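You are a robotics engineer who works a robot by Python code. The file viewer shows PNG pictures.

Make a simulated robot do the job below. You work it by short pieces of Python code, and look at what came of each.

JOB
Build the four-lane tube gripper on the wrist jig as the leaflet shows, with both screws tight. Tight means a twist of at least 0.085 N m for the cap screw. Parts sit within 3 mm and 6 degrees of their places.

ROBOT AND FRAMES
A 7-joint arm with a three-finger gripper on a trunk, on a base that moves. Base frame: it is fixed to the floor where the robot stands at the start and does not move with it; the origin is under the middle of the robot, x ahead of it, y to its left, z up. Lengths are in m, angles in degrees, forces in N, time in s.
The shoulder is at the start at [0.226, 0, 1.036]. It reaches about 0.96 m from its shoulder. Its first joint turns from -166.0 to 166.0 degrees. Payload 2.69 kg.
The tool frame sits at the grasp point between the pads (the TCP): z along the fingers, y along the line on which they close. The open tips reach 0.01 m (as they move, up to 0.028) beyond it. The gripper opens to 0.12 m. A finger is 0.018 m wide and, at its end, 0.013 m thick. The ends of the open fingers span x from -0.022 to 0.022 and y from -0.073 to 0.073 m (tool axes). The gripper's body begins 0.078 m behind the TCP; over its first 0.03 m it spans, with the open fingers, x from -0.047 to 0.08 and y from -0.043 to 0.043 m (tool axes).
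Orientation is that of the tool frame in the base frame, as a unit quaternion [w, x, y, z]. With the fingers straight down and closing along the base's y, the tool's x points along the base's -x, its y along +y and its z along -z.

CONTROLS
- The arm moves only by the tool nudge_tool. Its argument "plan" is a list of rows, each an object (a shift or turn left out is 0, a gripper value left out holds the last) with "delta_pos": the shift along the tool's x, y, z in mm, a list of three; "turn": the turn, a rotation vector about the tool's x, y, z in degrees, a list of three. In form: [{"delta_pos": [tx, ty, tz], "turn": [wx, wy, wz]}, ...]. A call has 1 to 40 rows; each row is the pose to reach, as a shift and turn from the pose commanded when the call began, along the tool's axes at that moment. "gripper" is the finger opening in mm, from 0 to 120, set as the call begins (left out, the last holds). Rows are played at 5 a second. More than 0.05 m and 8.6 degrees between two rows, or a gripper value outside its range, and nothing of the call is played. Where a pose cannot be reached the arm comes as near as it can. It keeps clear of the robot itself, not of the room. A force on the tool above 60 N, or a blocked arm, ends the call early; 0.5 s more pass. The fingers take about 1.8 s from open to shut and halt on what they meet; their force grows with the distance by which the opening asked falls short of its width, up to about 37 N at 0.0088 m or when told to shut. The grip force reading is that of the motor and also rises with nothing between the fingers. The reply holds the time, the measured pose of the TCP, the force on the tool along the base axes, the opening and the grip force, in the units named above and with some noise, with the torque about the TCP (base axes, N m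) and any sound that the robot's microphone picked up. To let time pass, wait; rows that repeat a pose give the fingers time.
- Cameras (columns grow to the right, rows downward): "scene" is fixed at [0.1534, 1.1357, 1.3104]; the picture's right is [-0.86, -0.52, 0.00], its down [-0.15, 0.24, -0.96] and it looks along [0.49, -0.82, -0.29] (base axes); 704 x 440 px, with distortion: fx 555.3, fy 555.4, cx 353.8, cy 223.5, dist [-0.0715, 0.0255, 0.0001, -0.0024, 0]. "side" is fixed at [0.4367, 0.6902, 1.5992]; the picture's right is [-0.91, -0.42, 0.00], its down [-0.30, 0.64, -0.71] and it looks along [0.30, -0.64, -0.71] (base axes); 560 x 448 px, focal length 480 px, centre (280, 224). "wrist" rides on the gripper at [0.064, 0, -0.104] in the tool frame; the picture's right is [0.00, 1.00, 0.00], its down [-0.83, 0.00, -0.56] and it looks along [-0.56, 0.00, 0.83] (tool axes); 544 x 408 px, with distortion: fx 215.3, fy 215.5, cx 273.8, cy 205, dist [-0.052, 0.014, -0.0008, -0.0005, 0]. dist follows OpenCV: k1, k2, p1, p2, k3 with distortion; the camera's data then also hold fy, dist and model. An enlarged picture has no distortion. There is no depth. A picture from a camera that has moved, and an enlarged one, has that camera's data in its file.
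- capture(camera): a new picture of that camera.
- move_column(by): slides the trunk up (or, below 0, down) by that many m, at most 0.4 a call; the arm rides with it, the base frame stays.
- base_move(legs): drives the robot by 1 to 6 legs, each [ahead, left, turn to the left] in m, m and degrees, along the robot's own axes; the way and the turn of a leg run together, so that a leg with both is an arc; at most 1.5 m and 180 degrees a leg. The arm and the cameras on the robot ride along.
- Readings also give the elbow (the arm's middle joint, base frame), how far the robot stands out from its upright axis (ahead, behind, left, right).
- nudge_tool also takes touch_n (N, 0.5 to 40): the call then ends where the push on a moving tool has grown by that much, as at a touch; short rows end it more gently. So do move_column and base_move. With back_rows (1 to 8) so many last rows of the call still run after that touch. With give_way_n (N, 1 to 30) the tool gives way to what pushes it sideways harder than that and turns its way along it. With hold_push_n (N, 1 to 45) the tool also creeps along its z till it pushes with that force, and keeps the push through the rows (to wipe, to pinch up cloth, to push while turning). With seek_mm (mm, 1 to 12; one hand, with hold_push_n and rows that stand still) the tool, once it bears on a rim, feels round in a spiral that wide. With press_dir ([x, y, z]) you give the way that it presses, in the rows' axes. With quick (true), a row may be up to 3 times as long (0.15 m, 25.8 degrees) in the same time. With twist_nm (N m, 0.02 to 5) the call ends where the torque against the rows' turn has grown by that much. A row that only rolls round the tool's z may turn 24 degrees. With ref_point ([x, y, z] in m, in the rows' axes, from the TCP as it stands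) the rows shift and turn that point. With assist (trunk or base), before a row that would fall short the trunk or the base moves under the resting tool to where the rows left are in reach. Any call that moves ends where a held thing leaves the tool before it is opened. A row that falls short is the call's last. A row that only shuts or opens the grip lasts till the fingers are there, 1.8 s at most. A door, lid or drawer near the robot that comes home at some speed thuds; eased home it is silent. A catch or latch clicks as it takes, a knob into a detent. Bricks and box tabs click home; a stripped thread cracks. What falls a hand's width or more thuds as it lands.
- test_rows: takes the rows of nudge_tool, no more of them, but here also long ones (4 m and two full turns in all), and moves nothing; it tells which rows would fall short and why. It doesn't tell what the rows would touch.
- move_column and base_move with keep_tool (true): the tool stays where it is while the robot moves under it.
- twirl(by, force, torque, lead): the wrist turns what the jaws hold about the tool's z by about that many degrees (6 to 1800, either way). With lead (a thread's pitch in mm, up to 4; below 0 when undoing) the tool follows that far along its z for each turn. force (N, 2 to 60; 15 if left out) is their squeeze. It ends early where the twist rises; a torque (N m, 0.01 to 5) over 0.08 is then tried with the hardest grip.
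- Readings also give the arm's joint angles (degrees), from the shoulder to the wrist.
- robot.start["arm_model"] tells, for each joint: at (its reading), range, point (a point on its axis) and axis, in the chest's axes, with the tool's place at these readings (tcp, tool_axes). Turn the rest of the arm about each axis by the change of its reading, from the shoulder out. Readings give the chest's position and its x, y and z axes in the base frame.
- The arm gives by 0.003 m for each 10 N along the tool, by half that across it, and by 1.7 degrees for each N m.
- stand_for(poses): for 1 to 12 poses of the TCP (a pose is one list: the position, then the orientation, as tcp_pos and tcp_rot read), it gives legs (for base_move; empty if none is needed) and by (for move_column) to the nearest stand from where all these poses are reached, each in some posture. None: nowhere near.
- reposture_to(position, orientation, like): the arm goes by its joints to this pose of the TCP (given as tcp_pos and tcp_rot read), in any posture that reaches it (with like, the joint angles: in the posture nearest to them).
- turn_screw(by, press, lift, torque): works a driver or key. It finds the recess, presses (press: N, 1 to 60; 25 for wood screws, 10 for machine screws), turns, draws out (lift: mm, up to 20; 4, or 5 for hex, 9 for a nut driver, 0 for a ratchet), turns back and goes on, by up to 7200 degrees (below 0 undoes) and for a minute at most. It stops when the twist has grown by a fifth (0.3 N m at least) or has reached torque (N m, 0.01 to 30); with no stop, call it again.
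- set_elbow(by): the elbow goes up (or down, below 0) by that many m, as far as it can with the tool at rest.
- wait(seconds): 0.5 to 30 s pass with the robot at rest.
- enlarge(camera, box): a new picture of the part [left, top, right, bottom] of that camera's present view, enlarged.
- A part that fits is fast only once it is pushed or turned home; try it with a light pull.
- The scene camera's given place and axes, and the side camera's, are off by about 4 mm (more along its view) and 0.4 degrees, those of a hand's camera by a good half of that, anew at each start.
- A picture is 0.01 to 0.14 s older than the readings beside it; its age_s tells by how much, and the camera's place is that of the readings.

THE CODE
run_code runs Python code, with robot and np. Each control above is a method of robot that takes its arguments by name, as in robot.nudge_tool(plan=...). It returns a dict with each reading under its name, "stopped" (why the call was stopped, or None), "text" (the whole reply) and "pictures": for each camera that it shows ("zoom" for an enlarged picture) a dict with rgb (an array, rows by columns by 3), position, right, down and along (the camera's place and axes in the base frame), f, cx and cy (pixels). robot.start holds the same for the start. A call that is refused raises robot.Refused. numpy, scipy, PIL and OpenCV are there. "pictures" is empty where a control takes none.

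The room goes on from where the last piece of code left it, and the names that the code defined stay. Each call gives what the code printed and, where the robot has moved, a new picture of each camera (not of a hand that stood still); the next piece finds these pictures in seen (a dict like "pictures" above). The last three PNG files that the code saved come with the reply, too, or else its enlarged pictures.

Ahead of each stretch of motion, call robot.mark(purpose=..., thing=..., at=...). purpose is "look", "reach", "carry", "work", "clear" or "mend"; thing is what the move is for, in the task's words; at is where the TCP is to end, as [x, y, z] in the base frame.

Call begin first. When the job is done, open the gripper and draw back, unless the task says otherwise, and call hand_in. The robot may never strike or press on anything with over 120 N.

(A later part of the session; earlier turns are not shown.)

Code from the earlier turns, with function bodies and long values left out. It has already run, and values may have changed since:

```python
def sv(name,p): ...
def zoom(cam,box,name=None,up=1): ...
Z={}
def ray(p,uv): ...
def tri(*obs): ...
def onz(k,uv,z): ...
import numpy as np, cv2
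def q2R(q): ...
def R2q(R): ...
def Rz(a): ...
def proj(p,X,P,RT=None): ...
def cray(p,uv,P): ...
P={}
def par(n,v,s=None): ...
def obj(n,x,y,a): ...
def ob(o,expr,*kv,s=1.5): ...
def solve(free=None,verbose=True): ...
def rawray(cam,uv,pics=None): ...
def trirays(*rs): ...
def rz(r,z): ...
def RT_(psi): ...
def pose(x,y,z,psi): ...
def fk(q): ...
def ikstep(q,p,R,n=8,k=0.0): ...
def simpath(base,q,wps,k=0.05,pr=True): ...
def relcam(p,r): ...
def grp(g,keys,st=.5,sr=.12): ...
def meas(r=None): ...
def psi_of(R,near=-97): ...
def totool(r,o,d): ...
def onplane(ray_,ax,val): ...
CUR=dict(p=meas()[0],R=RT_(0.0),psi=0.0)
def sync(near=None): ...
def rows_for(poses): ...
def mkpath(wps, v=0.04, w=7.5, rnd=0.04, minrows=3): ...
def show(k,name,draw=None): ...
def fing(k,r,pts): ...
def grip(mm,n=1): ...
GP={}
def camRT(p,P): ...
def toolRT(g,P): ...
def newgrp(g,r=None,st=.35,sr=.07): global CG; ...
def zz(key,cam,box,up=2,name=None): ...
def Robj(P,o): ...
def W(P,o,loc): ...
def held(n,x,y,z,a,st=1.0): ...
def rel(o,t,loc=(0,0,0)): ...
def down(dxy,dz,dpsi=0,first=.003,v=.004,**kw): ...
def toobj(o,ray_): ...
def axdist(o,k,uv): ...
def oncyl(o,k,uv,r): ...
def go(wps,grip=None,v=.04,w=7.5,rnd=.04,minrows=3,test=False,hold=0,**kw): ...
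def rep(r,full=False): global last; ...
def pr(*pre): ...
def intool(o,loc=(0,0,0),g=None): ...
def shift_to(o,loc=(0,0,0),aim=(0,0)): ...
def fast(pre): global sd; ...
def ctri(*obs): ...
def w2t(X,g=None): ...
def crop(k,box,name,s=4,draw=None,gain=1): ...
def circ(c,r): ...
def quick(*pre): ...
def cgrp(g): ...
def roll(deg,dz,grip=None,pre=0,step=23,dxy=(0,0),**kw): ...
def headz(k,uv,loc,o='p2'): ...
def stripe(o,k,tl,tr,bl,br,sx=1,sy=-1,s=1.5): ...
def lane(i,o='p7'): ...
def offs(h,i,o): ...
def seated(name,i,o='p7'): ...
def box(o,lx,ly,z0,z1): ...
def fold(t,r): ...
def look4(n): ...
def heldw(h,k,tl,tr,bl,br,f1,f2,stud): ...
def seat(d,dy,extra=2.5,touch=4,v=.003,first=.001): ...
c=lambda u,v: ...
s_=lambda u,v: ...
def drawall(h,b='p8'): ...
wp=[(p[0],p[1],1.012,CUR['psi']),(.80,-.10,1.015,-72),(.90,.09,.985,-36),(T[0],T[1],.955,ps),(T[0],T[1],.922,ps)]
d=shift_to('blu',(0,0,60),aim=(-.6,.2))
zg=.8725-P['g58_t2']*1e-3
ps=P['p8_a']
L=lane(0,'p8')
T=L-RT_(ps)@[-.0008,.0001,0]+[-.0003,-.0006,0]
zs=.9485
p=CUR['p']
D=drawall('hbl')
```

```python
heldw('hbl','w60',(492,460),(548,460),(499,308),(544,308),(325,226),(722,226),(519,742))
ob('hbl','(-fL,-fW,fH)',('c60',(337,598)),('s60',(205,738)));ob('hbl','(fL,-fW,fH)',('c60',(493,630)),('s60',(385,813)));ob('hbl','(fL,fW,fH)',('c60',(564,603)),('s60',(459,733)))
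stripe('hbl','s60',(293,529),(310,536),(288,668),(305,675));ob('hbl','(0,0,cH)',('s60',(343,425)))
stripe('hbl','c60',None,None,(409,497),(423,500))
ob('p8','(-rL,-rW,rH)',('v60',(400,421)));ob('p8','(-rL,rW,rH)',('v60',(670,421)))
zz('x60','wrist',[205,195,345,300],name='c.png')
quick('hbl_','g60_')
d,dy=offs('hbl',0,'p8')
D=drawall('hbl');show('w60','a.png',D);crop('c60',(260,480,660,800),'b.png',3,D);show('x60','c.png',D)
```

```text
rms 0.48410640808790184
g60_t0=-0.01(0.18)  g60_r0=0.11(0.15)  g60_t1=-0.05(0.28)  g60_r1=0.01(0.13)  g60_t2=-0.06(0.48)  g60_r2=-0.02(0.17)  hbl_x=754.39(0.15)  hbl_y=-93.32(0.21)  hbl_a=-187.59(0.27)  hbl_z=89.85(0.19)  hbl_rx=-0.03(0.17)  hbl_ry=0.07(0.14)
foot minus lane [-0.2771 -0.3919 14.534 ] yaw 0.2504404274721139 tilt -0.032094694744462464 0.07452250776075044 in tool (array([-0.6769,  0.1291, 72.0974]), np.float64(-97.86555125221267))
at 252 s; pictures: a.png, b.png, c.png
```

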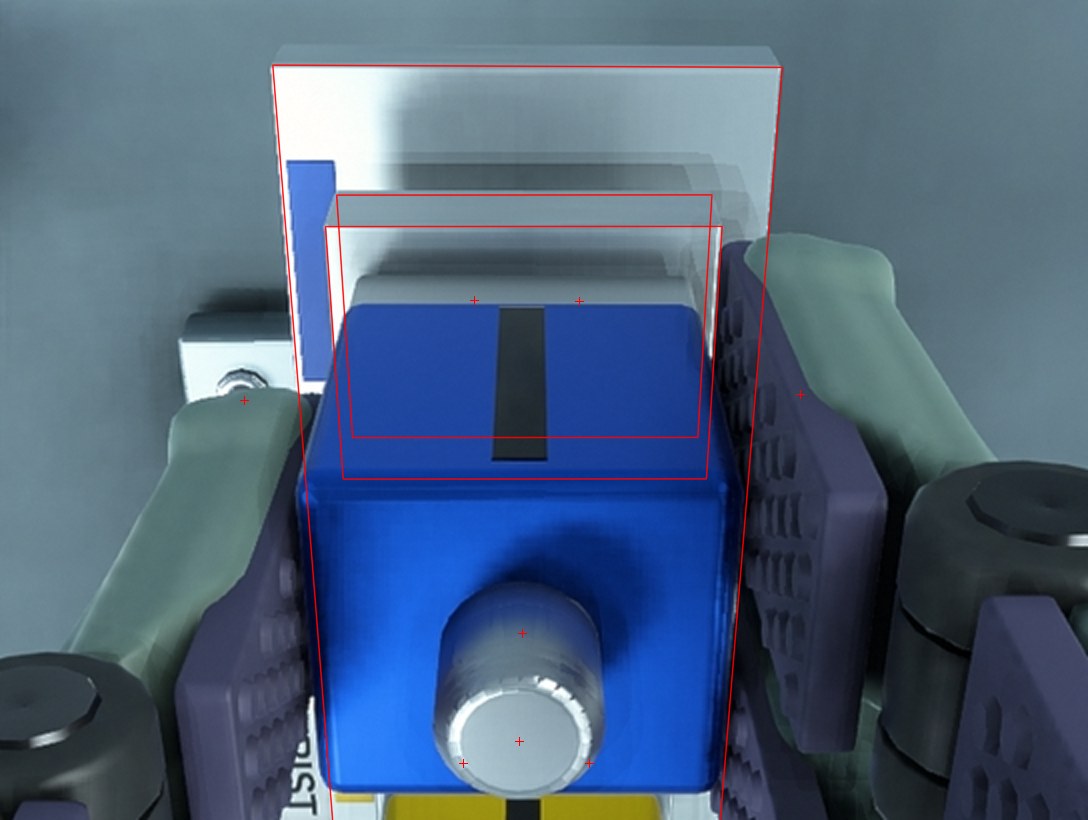

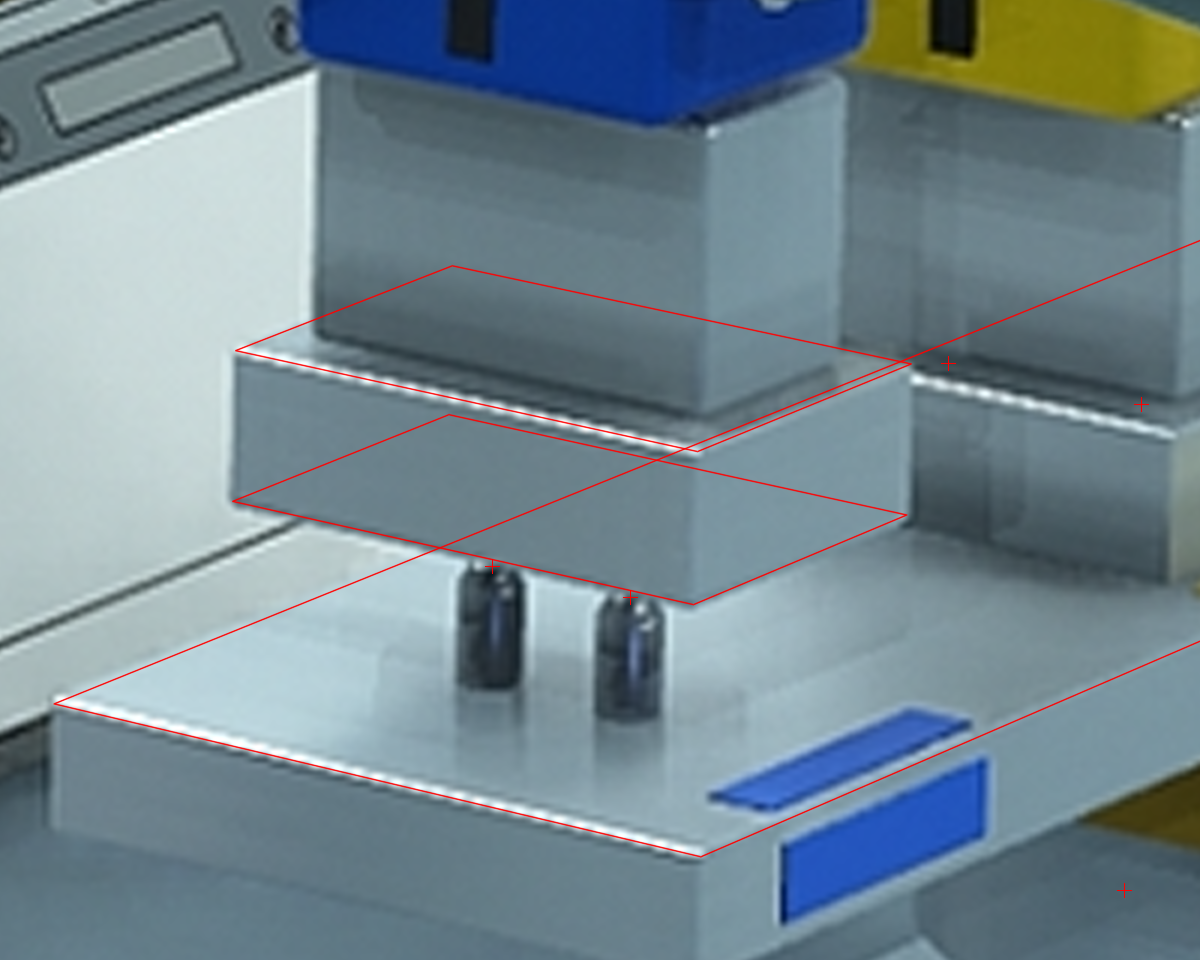

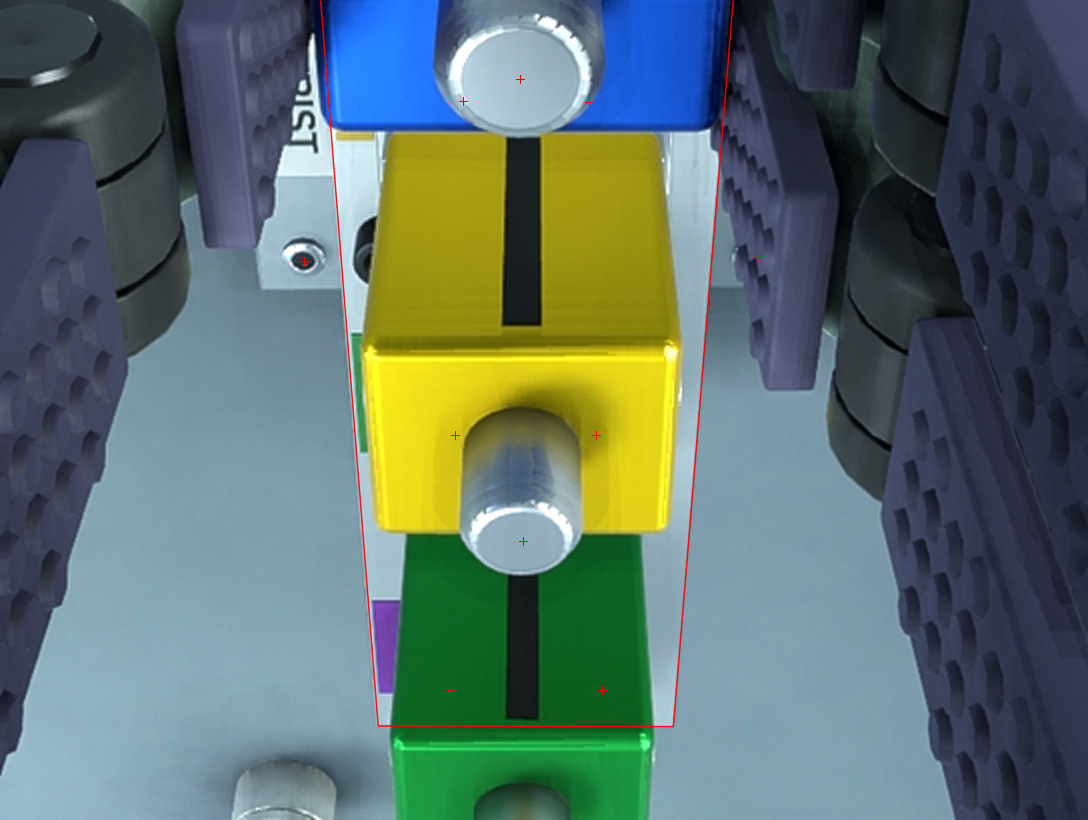

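```python
r=seat(d,dy*.6,extra=2.8,touch=4.5,first=.002)
look4(61);seated('sb',0,'p8')
D=drawall('sb');show('v61','a.png');show('c61','b.png',D);show('s61','c.png',D)
```

```text
t 254.2 pos [ 0.7533 -0.0923  0.9492] psi -97.70 zaxis [0. 0.] F [-1.0, -1.3, 1.2] T [-0.1, -0.02, 0.04] open 0.032 gf 37.1 
  q [-22.4, 103.1, 75.7, 110.4, -107.3, -98.5, 7.0] elbow [0.7254, 0.2618, 1.1207]
  >> heard: snap
  >> stopped in row 9: the force on the tool changed by as much as was asked; the commanded pose now lies on the row's line, as far along as the tool got
  rows 9 cmd [ 0.7547 -0.0923  0.9492] -97.99 meas-cmd mm [-1.3575  0.0335 -0.0071]
travel 13.29999999999998 expected 14.533970690522423
at 254 s; pictures: scene, wrist, side, a.png, b.png, c.png
```

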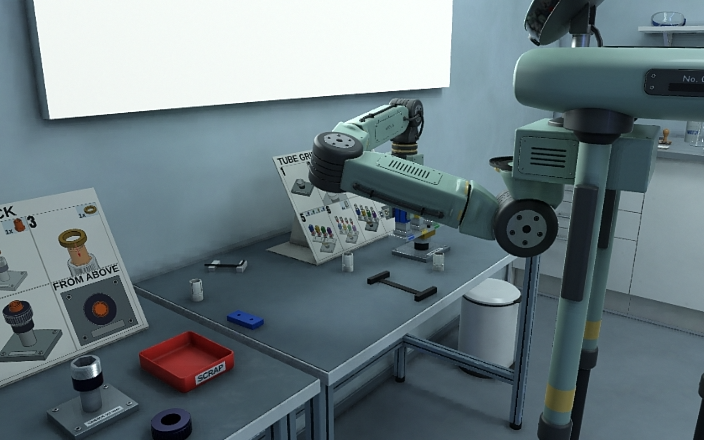

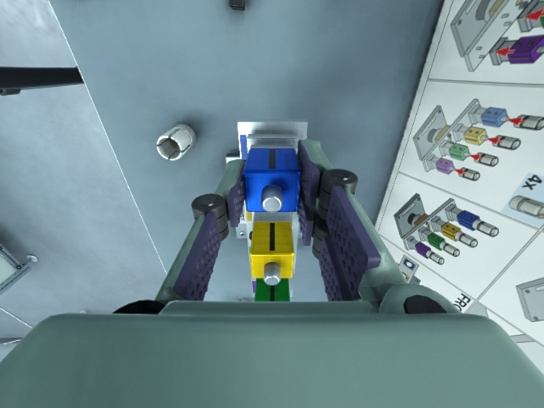

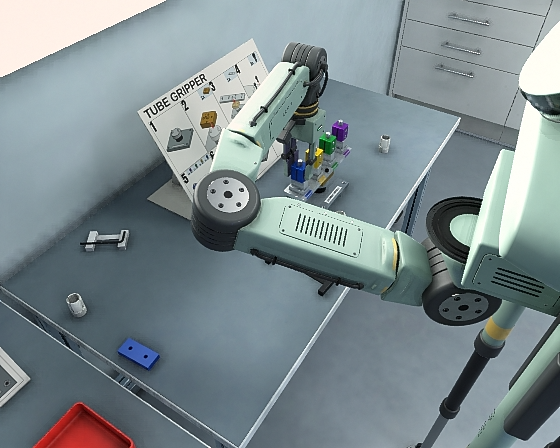

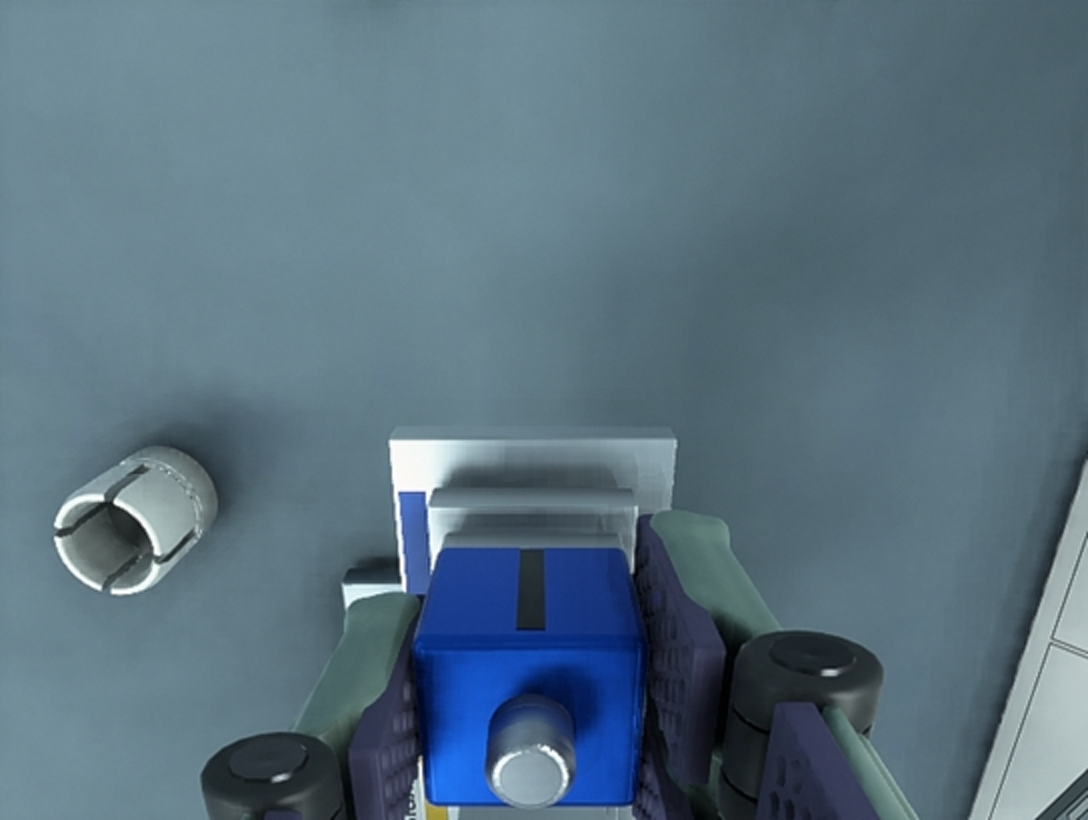

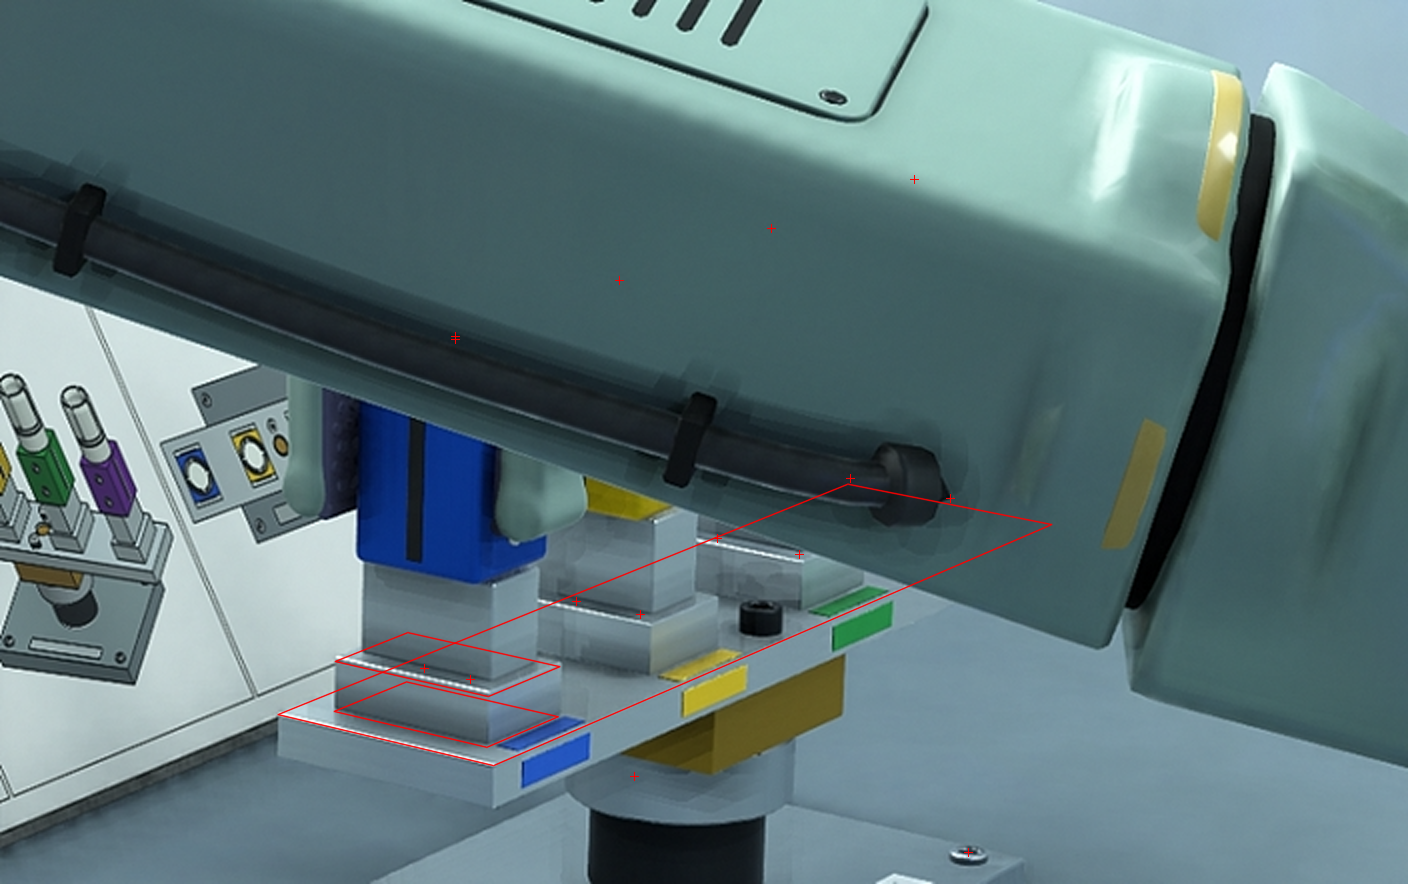

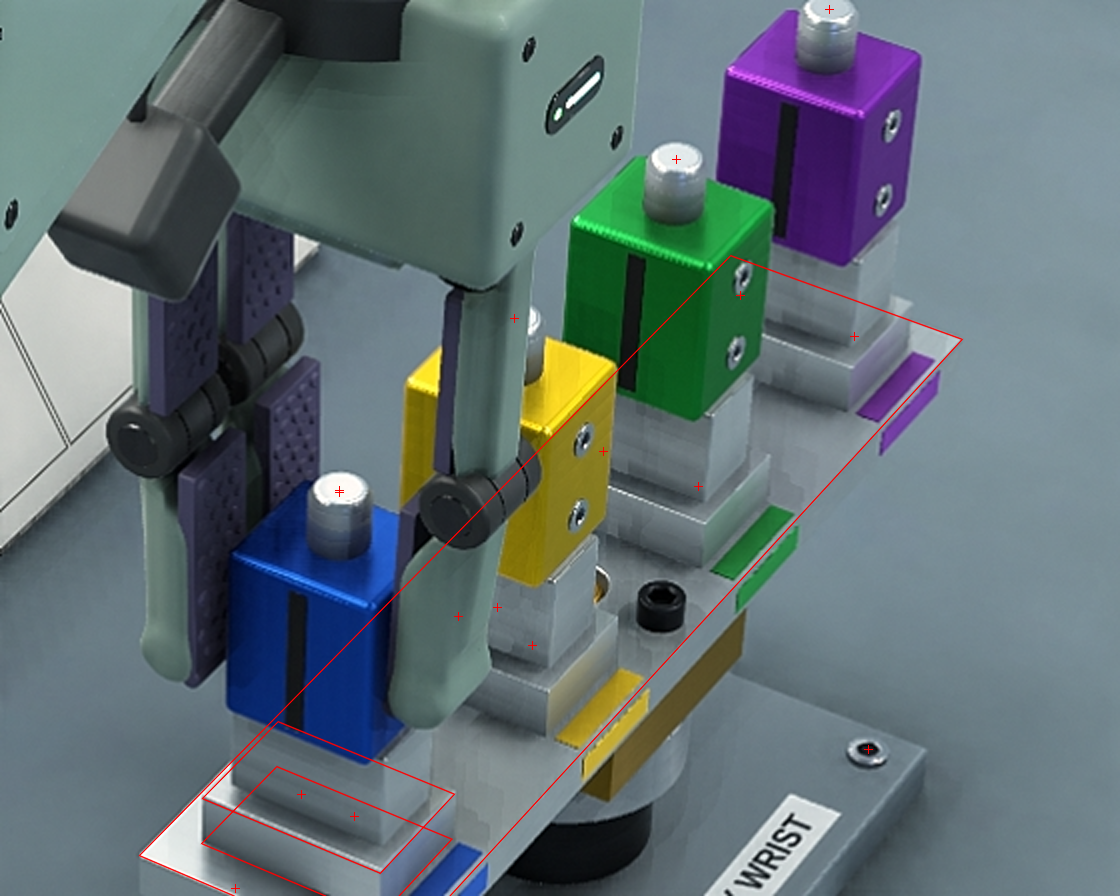

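```python
p=CUR['p'].copy()
robot.mark(purpose='clear',thing='blue cylinder',at=list(p))
r=grip(56)
robot.mark(purpose='mend',thing='purple cylinder',at=[.7286,-.2803,.9485])
r=go([(.7418,-.1862,.966,-97.85),(.7286,-.2803,.9490,-97.85)],v=.03,rnd=.06,hold=2)
look4(62)
D=drawall('sp');show('v62','a.png',D);show('s62','c.png',D);show('w62','b.png')
```

```text
t 254.9 pos [ 0.7533 -0.0923  0.9492] psi -97.70 zaxis [0. 0.] F [-0.8, -1.1, 0.4] T [-0.01, 0.0, 0.01] open 0.0562 gf 0.1 
  q [-22.4, 103.0, 75.7, 110.4, -107.3, -98.5, 7.0] elbow [0.7254, 0.2618, 1.1207]
  >> mean force: [-0.05, -0.41, 0.24]
t 257.2 pos [ 0.7291 -0.2792  0.9495] psi -97.70 zaxis [0. 0.] F [0.3, 0.7, 0.6] T [0.03, -0.01, 0.0] open 0.0562 gf 0.0 
  q [8.1, 105.2, 83.5, 85.5, -104.8, -97.6, 2.4] elbow [0.7267, 0.0765, 1.1312]
  >> mean force: [-0.24, 0.12, 0.15]
  rows 11 cmd [ 0.7286 -0.2803  0.949 ] -97.85 meas-cmd mm [0.5 1.1 0.5]
at 257 s; pictures: scene, wrist, side, a.png, c.png, b.png
```

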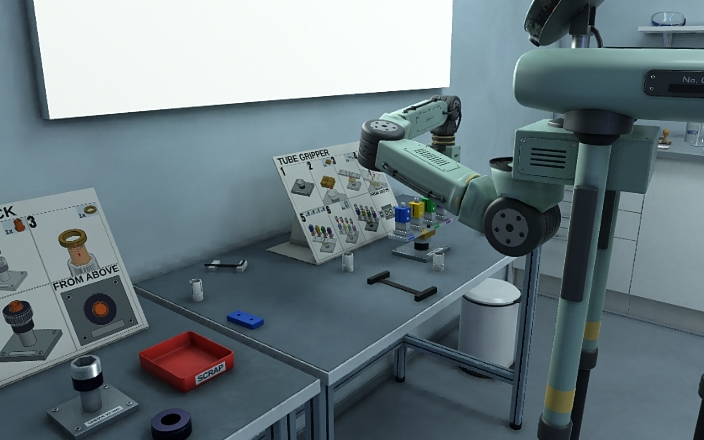

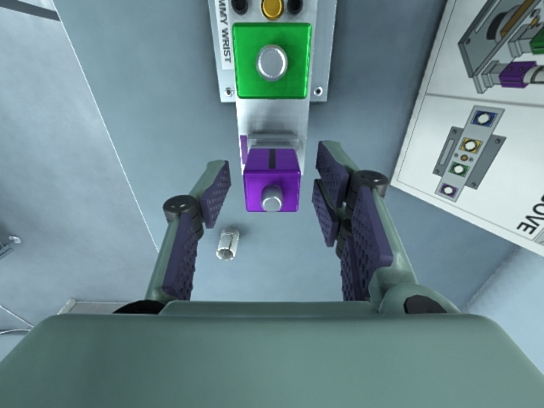

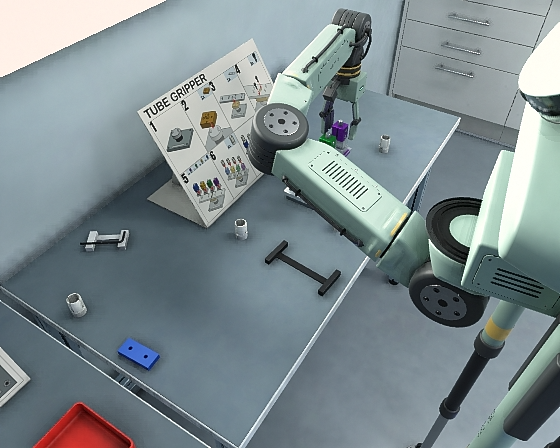

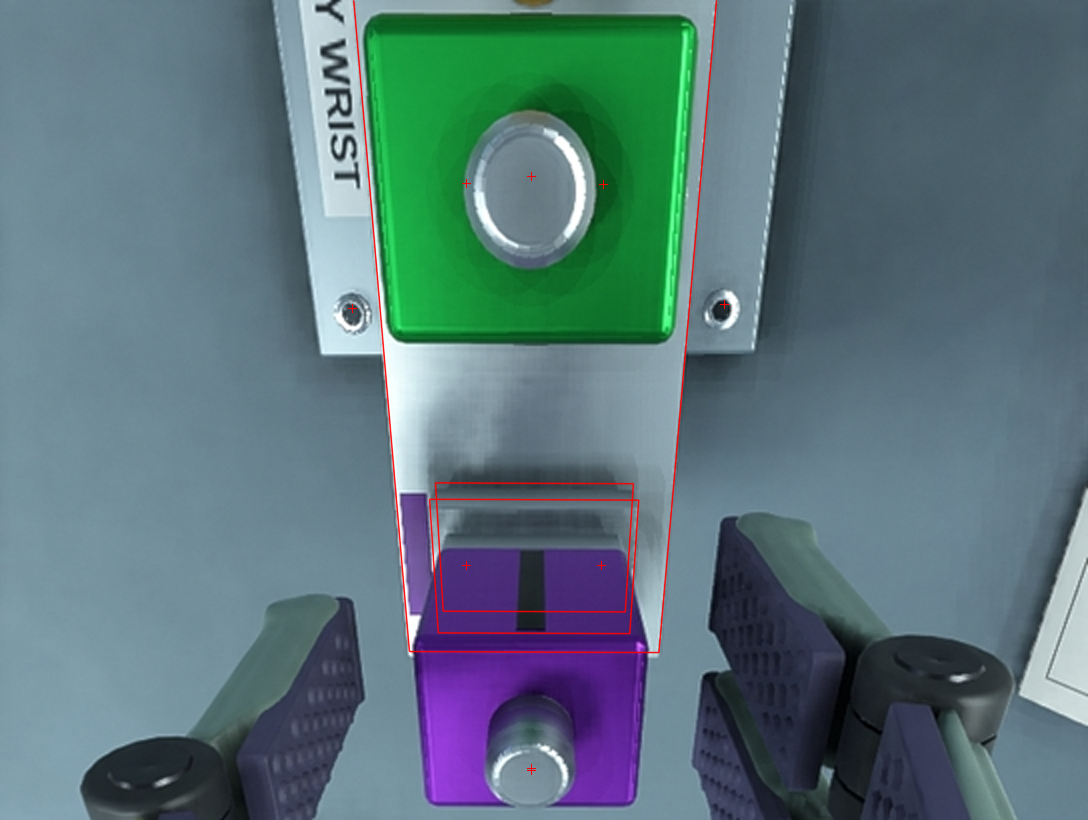

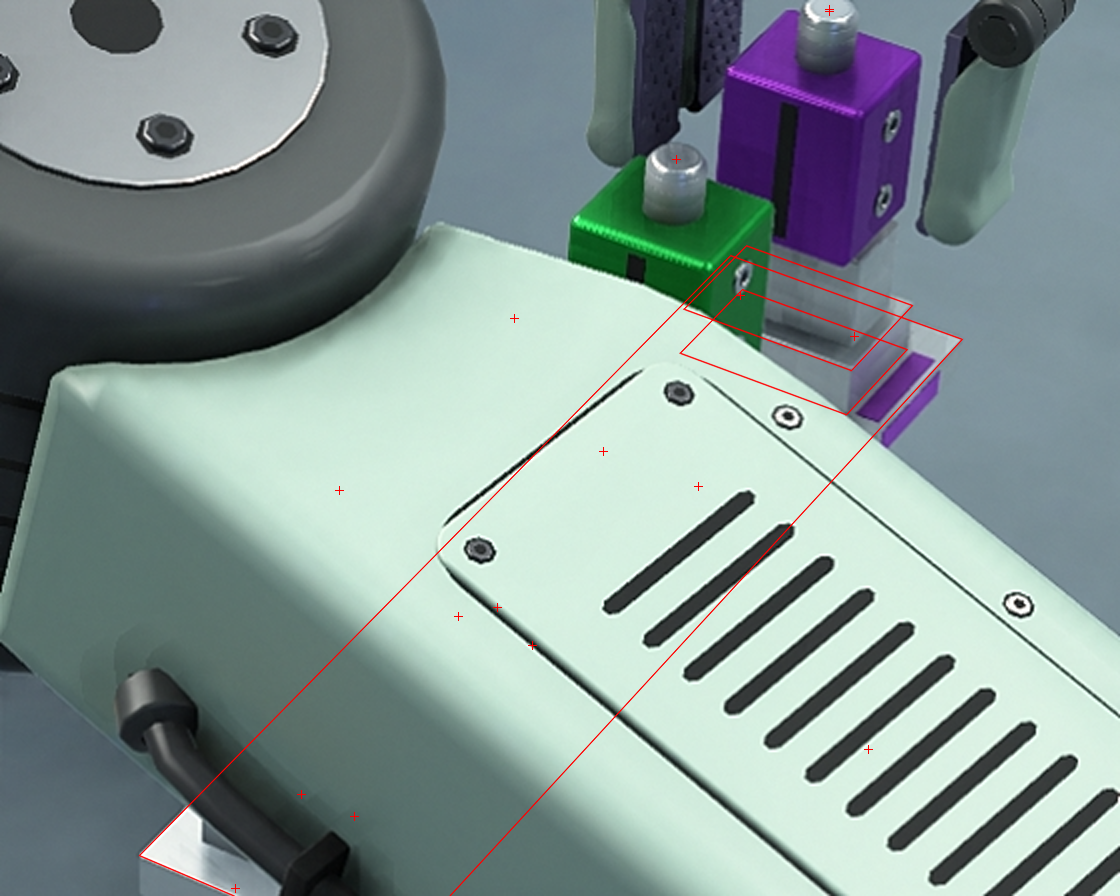

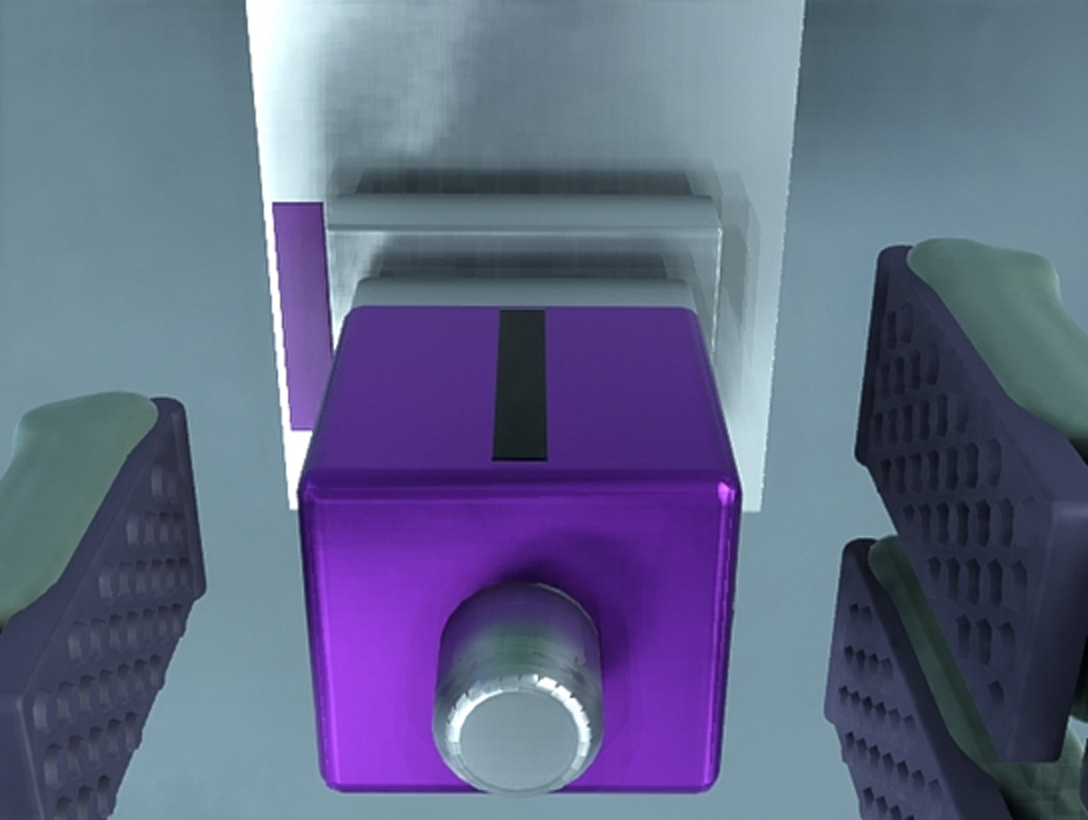

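```python
r=grip(20)
p=CUR['p'].copy()
robot.mark(purpose='work',thing='purple cylinder',at=[p[0],p[1],p[2]-.001])
r=go([(p[0],p[1],p[2]-.003,CUR['psi'])],v=.0015,minrows=2,touch_n=4.0)
look4(63)
D=drawall('sp');show('v63','a.png');show('c63','b.png',D);show('s63','c.png',D)
```

```text
t 258.4 pos [ 0.7291 -0.2792  0.9495] psi -97.70 zaxis [0. 0.] F [0.0, 0.2, -0.8] T [-0.01, -0.04, -0.01] open 0.032 gf 37.2 
  q [8.1, 105.2, 83.5, 85.6, -104.8, -97.6, 2.4] elbow [0.7267, 0.0765, 1.1312]
  >> mean force: [0.18, 0.12, 0.23]
t 259.9 pos [ 0.7291 -0.2793  0.9496] psi -97.70 zaxis [0. 0.] F [0.8, -0.3, 0.6] T [0.01, -0.02, 0.01] open 0.032 gf 37.1 
  q [8.1, 105.2, 83.4, 85.5, -104.7, -97.6, 2.4] elbow [0.7285, 0.0792, 1.1289]
  >> heard: snap
  >> stopped in row 5: the force on the tool changed by as much as was asked; the commanded pose now lies on the row's line, as far along as the tool got
  rows 5 cmd [ 0.7286 -0.2803  0.949 ] -97.85 meas-cmd mm [0.5 1.  0.6]
at 260 s; pictures: scene, wrist, side, a.png, b.png, c.png
```

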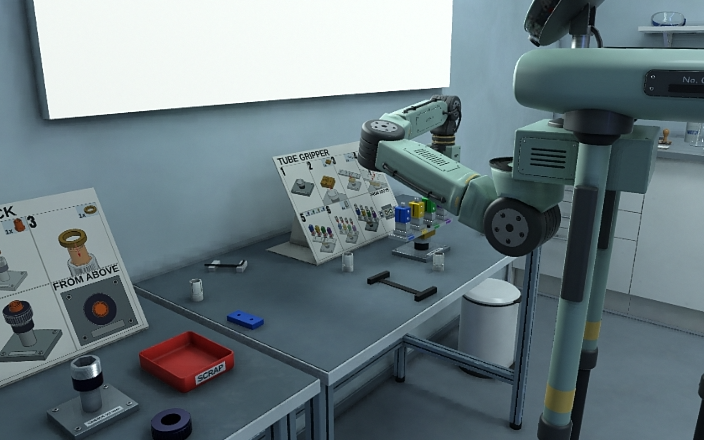

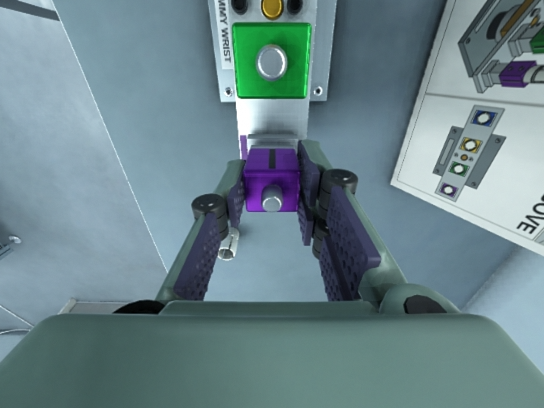

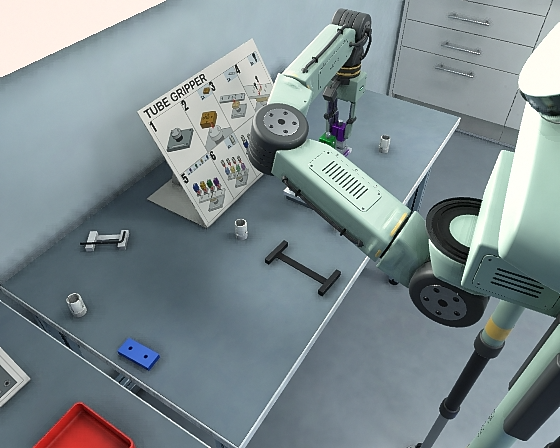

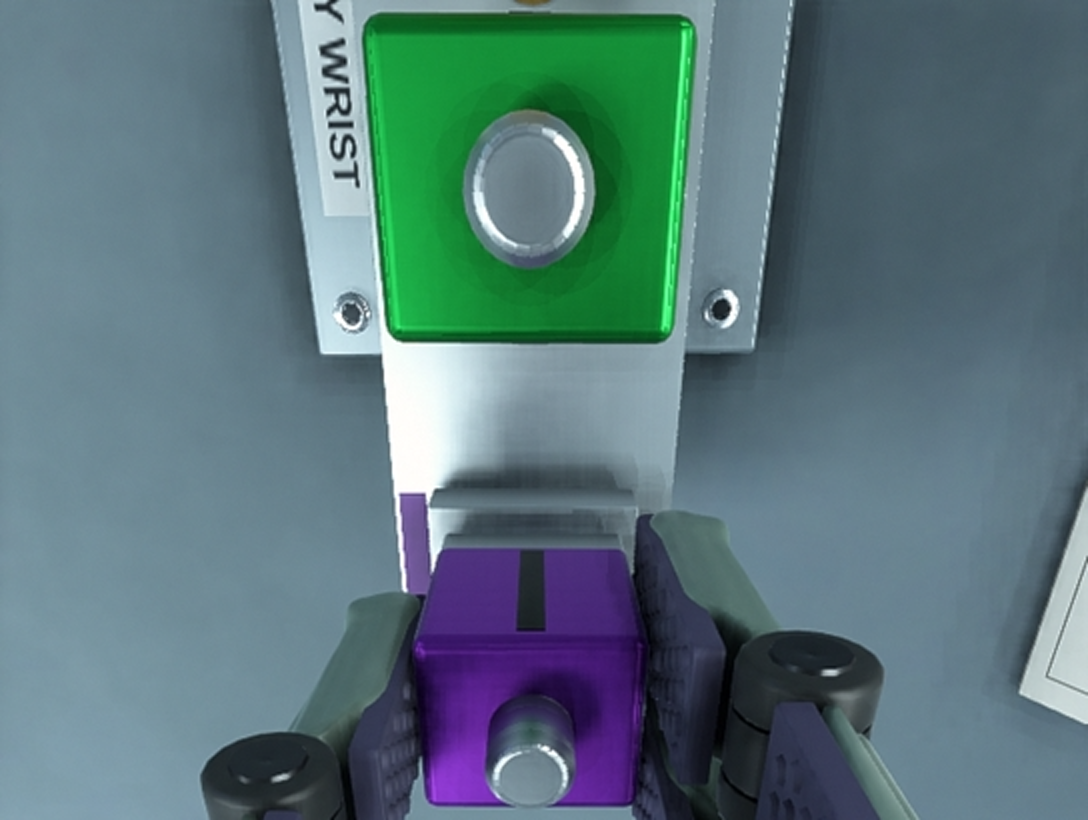

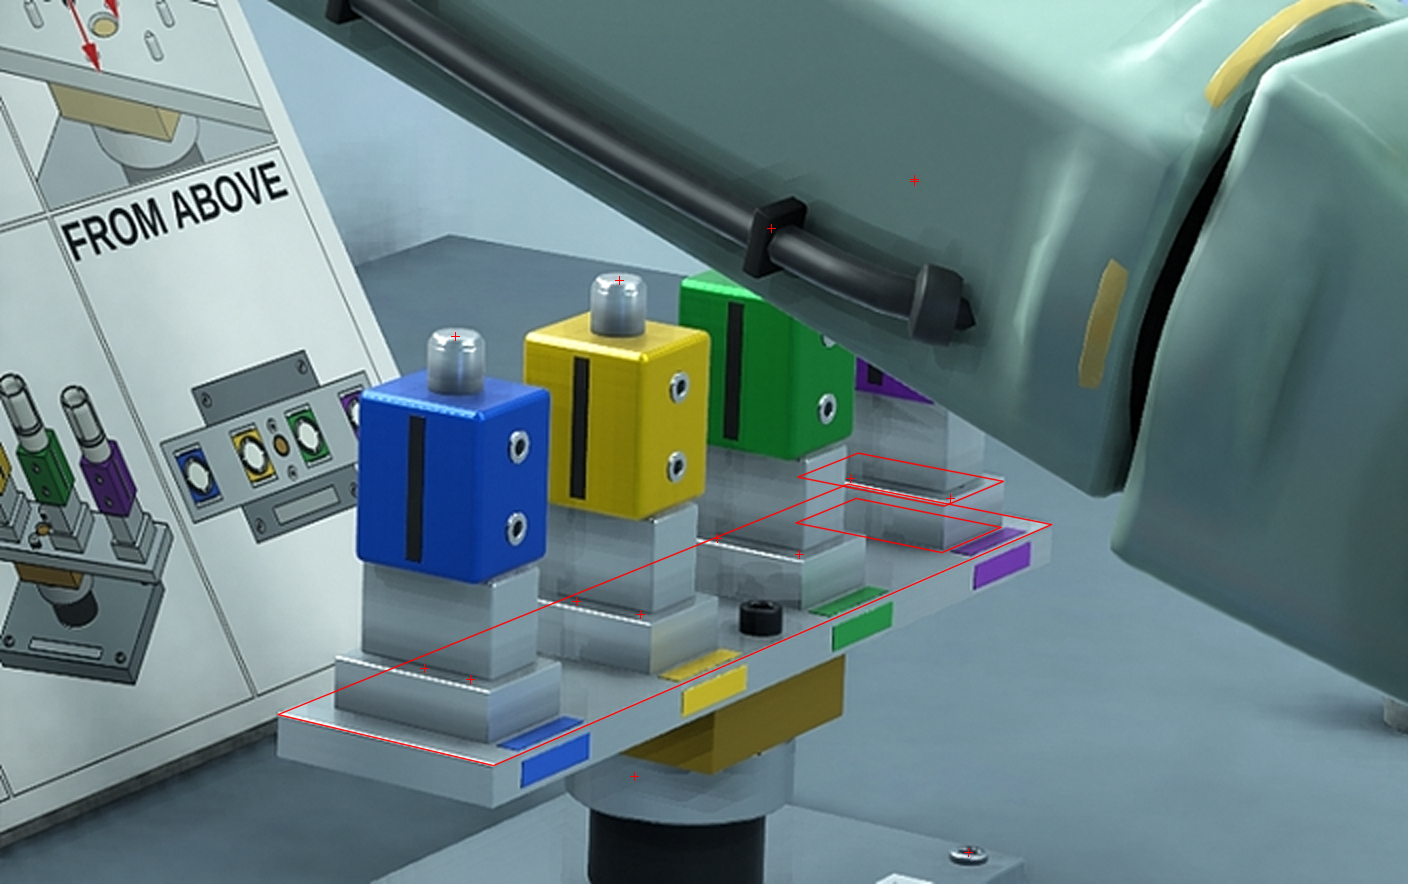

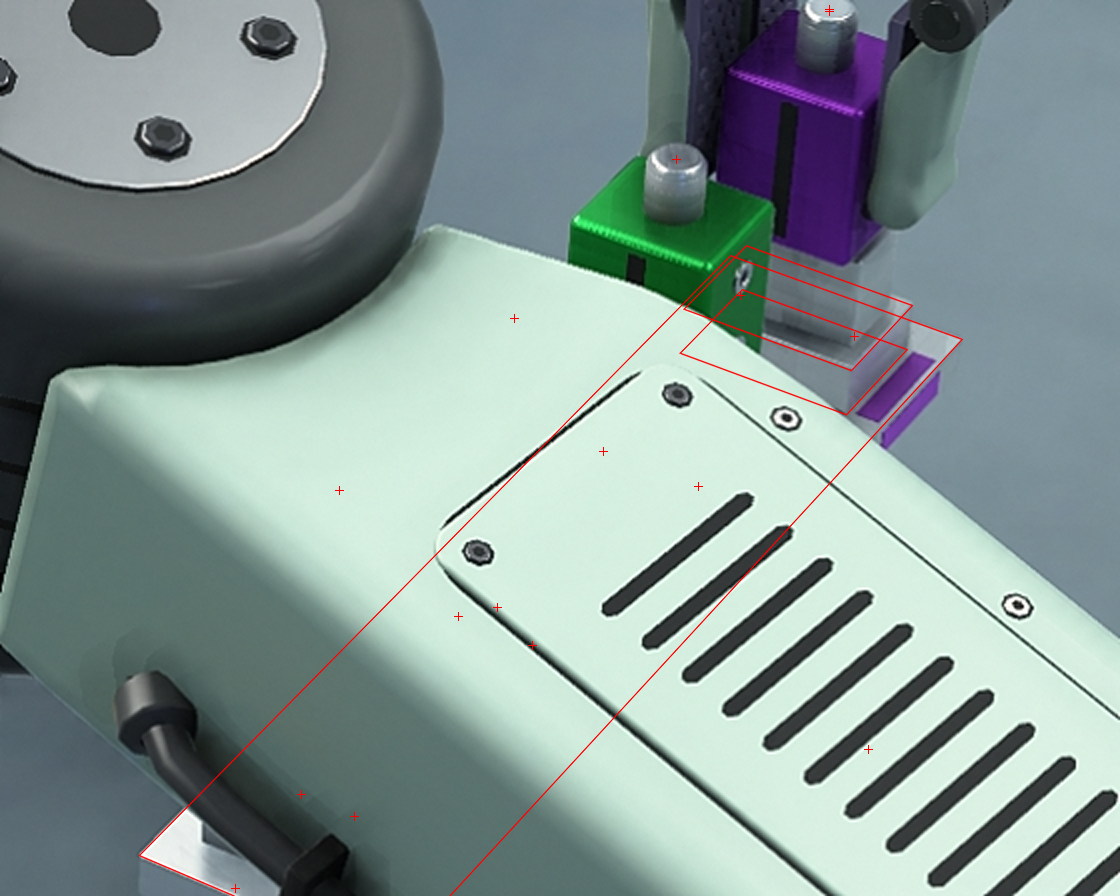

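```python
def slots(k,uvs,z=.8432):
    X=np.array([rz(cray(Z[k],uv,P),z) for uv in uvs]);c=X.mean(0);v=X-c
    a=np.degrees(np.angle(np.sum(np.exp(4j*np.arctan2(v[:,1],v[:,0])))))/4
    print(k,'centre',np.round(c*1e3,1),'r',np.round(np.linalg.norm(v,axis=1)*1e3,1),'yaw',round(a,1),np.round(np.degrees(np.arctan2(v[:,1],v[:,0])),1));return c,a
TA={}
TA['t3']=slots('w51t',[(519,452),(398,560),(532,660),(657,557)])
TA['t1']=slots('w58a',[(262,260),(530,416),(500,622),(237,495)])
TA['t4']=slots('w58b',[(753,380),(958,400),(793,608),(596,590)])
slots('v60',[(130,479),(82,516),(127,571),(176,542)])
TA['t2']=slots('v61',[(108,500),(58,533),(108,590),(157,562)])
print({t:(round(P[t+'_x'],1),round(P[t+'_y'],1)) for t in TA})
zz('L1','wrist',[425,90,505,210],name='a.png')
zz('s64','side',[355,120,448,194.4]);show('s64','b.png',[circ((P['t3_x']*1e-3,P['t3_y']*1e-3,.8435),13.5)])
```

```text
w51t centre [ 643.1 -430.5  843.2] r [12.2 11.7 12.2 11.9] yaw -39.1 [ 141.1 -129.1  -39.7   51.2]
w58a centre [843.1  32.7 843.2] r [12.  11.5 11.6 12.1] yaw -12.9 [ 165.6   76.2  -11.6 -101.9]
w58b centre [1034.6  354.   843.2] r [11.9 12.  11.9 12.1] yaw 14.2 [-165.9  104.4   14.3  -75.7]
v60 centre [649.6 -88.4 843.2] r [12.8 11.6 12.1 11.9] yaw -24.1 [  66.7  157.3 -114.5  -26. ]
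v61 centre [650.4 -88.1 843.2] r [11.8 11.7 11.4 11.7] yaw -24.4 [  66.9  155.  -113.   -26.7]
{'t3': (np.float64(642.2), np.float64(-429.8)), 't1': (np.float64(842.1), np.float64(32.3)), 't4': (np.float64(1035.3), np.float64(354.6)), 't2': (np.float64(649.9), np.float64(-87.8))}
at 260 s; pictures: a.png, b.png
```

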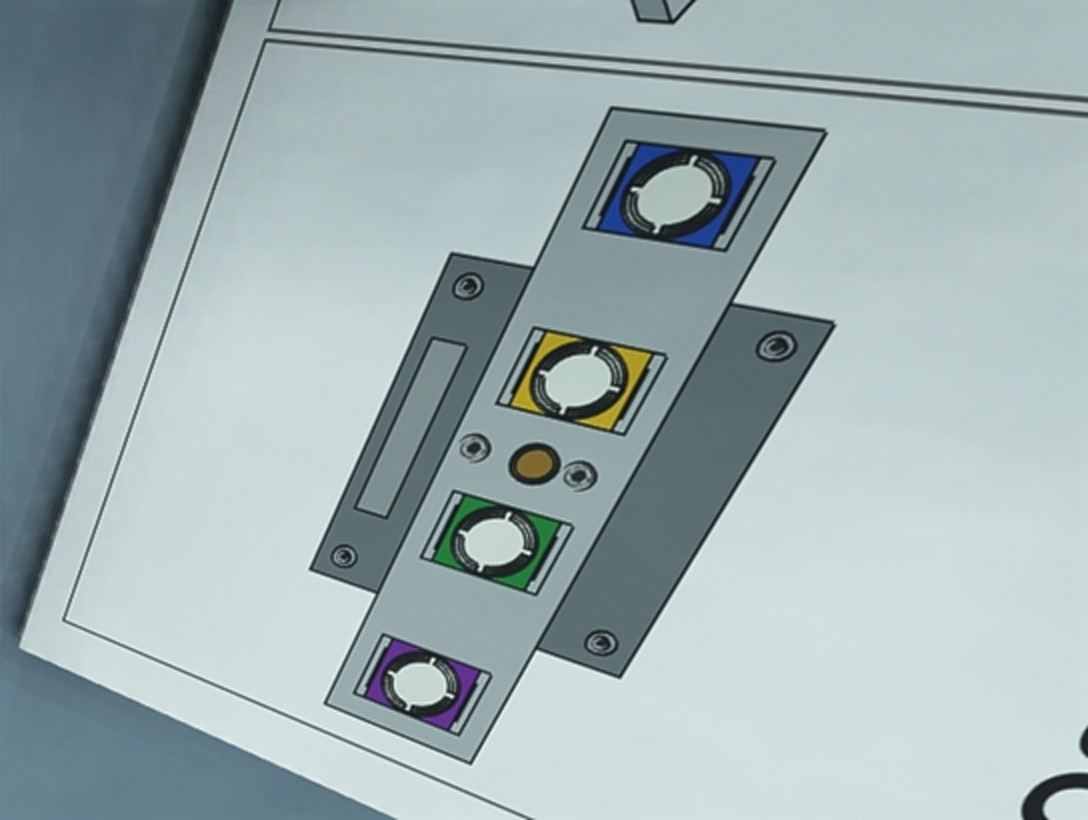

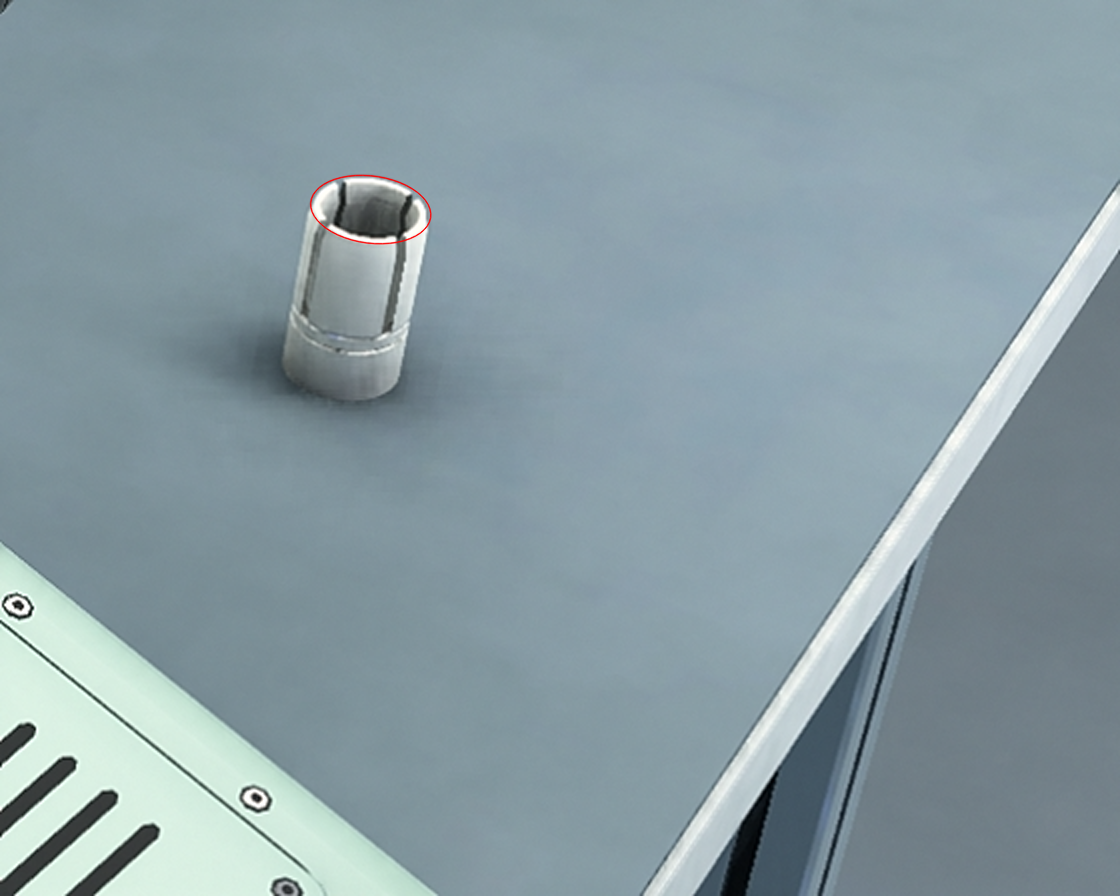

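```python
for t in TA: P[t+'_a']=TA[t][1]
p=CUR['p'].copy()
robot.mark(purpose='clear',thing='purple cylinder',at=[p[0],p[1],.99])
r=grip(46)
ps=TA['t3'][1]-90
T=np.array([.6427,-.4301])-(RT_(ps)@[-.0005,.0003,0])[:2]
robot.mark(purpose='reach',thing='collet tip',at=[T[0],T[1],.838])
# the fingers slide off the end of the row, then turn on the way down
r=go([(p[0]-.007,p[1]-.05,.965,CUR['psi']),(.675,-.395,.945,-118),(T[0],T[1],.91,ps),(T[0],T[1],.885,ps)],v=.032,rnd=.025,hold=2)
def hov(n):
    newgrp('g%d'%n,st=1.0,sr=.15);GP['g%d'%n]=(CUR['p'].copy(),CUR['R'].copy())
    zz('w%d'%n,'wrist',[228,115,318,182.5])
hov(65)
def coll(o,z0=None):
    c=W(P,o,(0,0,0));t=W(P,o,(0,0,43.3));return [circ(c,13.4),circ(t,11.9)]+[W(P,o,(11.9*np.cos(a),11.9*np.sin(a),43.3)) for a in np.arange(4)*np.pi/2]
obj('k3',642.7,-430.1,TA['t3'][1])
show('w65','a.png',coll('k3'))
```

```text
t 260.4 pos [ 0.7291 -0.2792  0.9495] psi -97.87 zaxis [0.0015 0.0013] F [0.8, 0.0, -0.2] T [0.0, -0.01, 0.0] open 0.0464 gf 0.2 
  q [8.1, 105.2, 83.4, 85.5, -104.7, -97.6, 2.4] elbow [0.7285, 0.0792, 1.1289]
  >> mean force: [0.3, 0.23, 0.03]
t 262.9 pos [ 0.643  -0.4293  0.8846] psi -129.07 zaxis [ 0.0045 -0.0001] F [0.2, 0.1, -0.8] T [0.03, -0.03, -0.03] open 0.0464 gf 0.1 
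  q [34.5, 98.1, 88.4, 64.2, -96.4, -95.0, 29.9] elbow [0.6663, -0.0717, 1.0834]
  >> mean force: [0.32, -0.1, -0.33]
  rows 12 cmd [ 0.6428 -0.4295  0.885 ] -129.1 meas-cmd mm [ 0.2174  0.2228 -0.4   ]
at 263 s; pictures: scene, wrist, side, a.png
```

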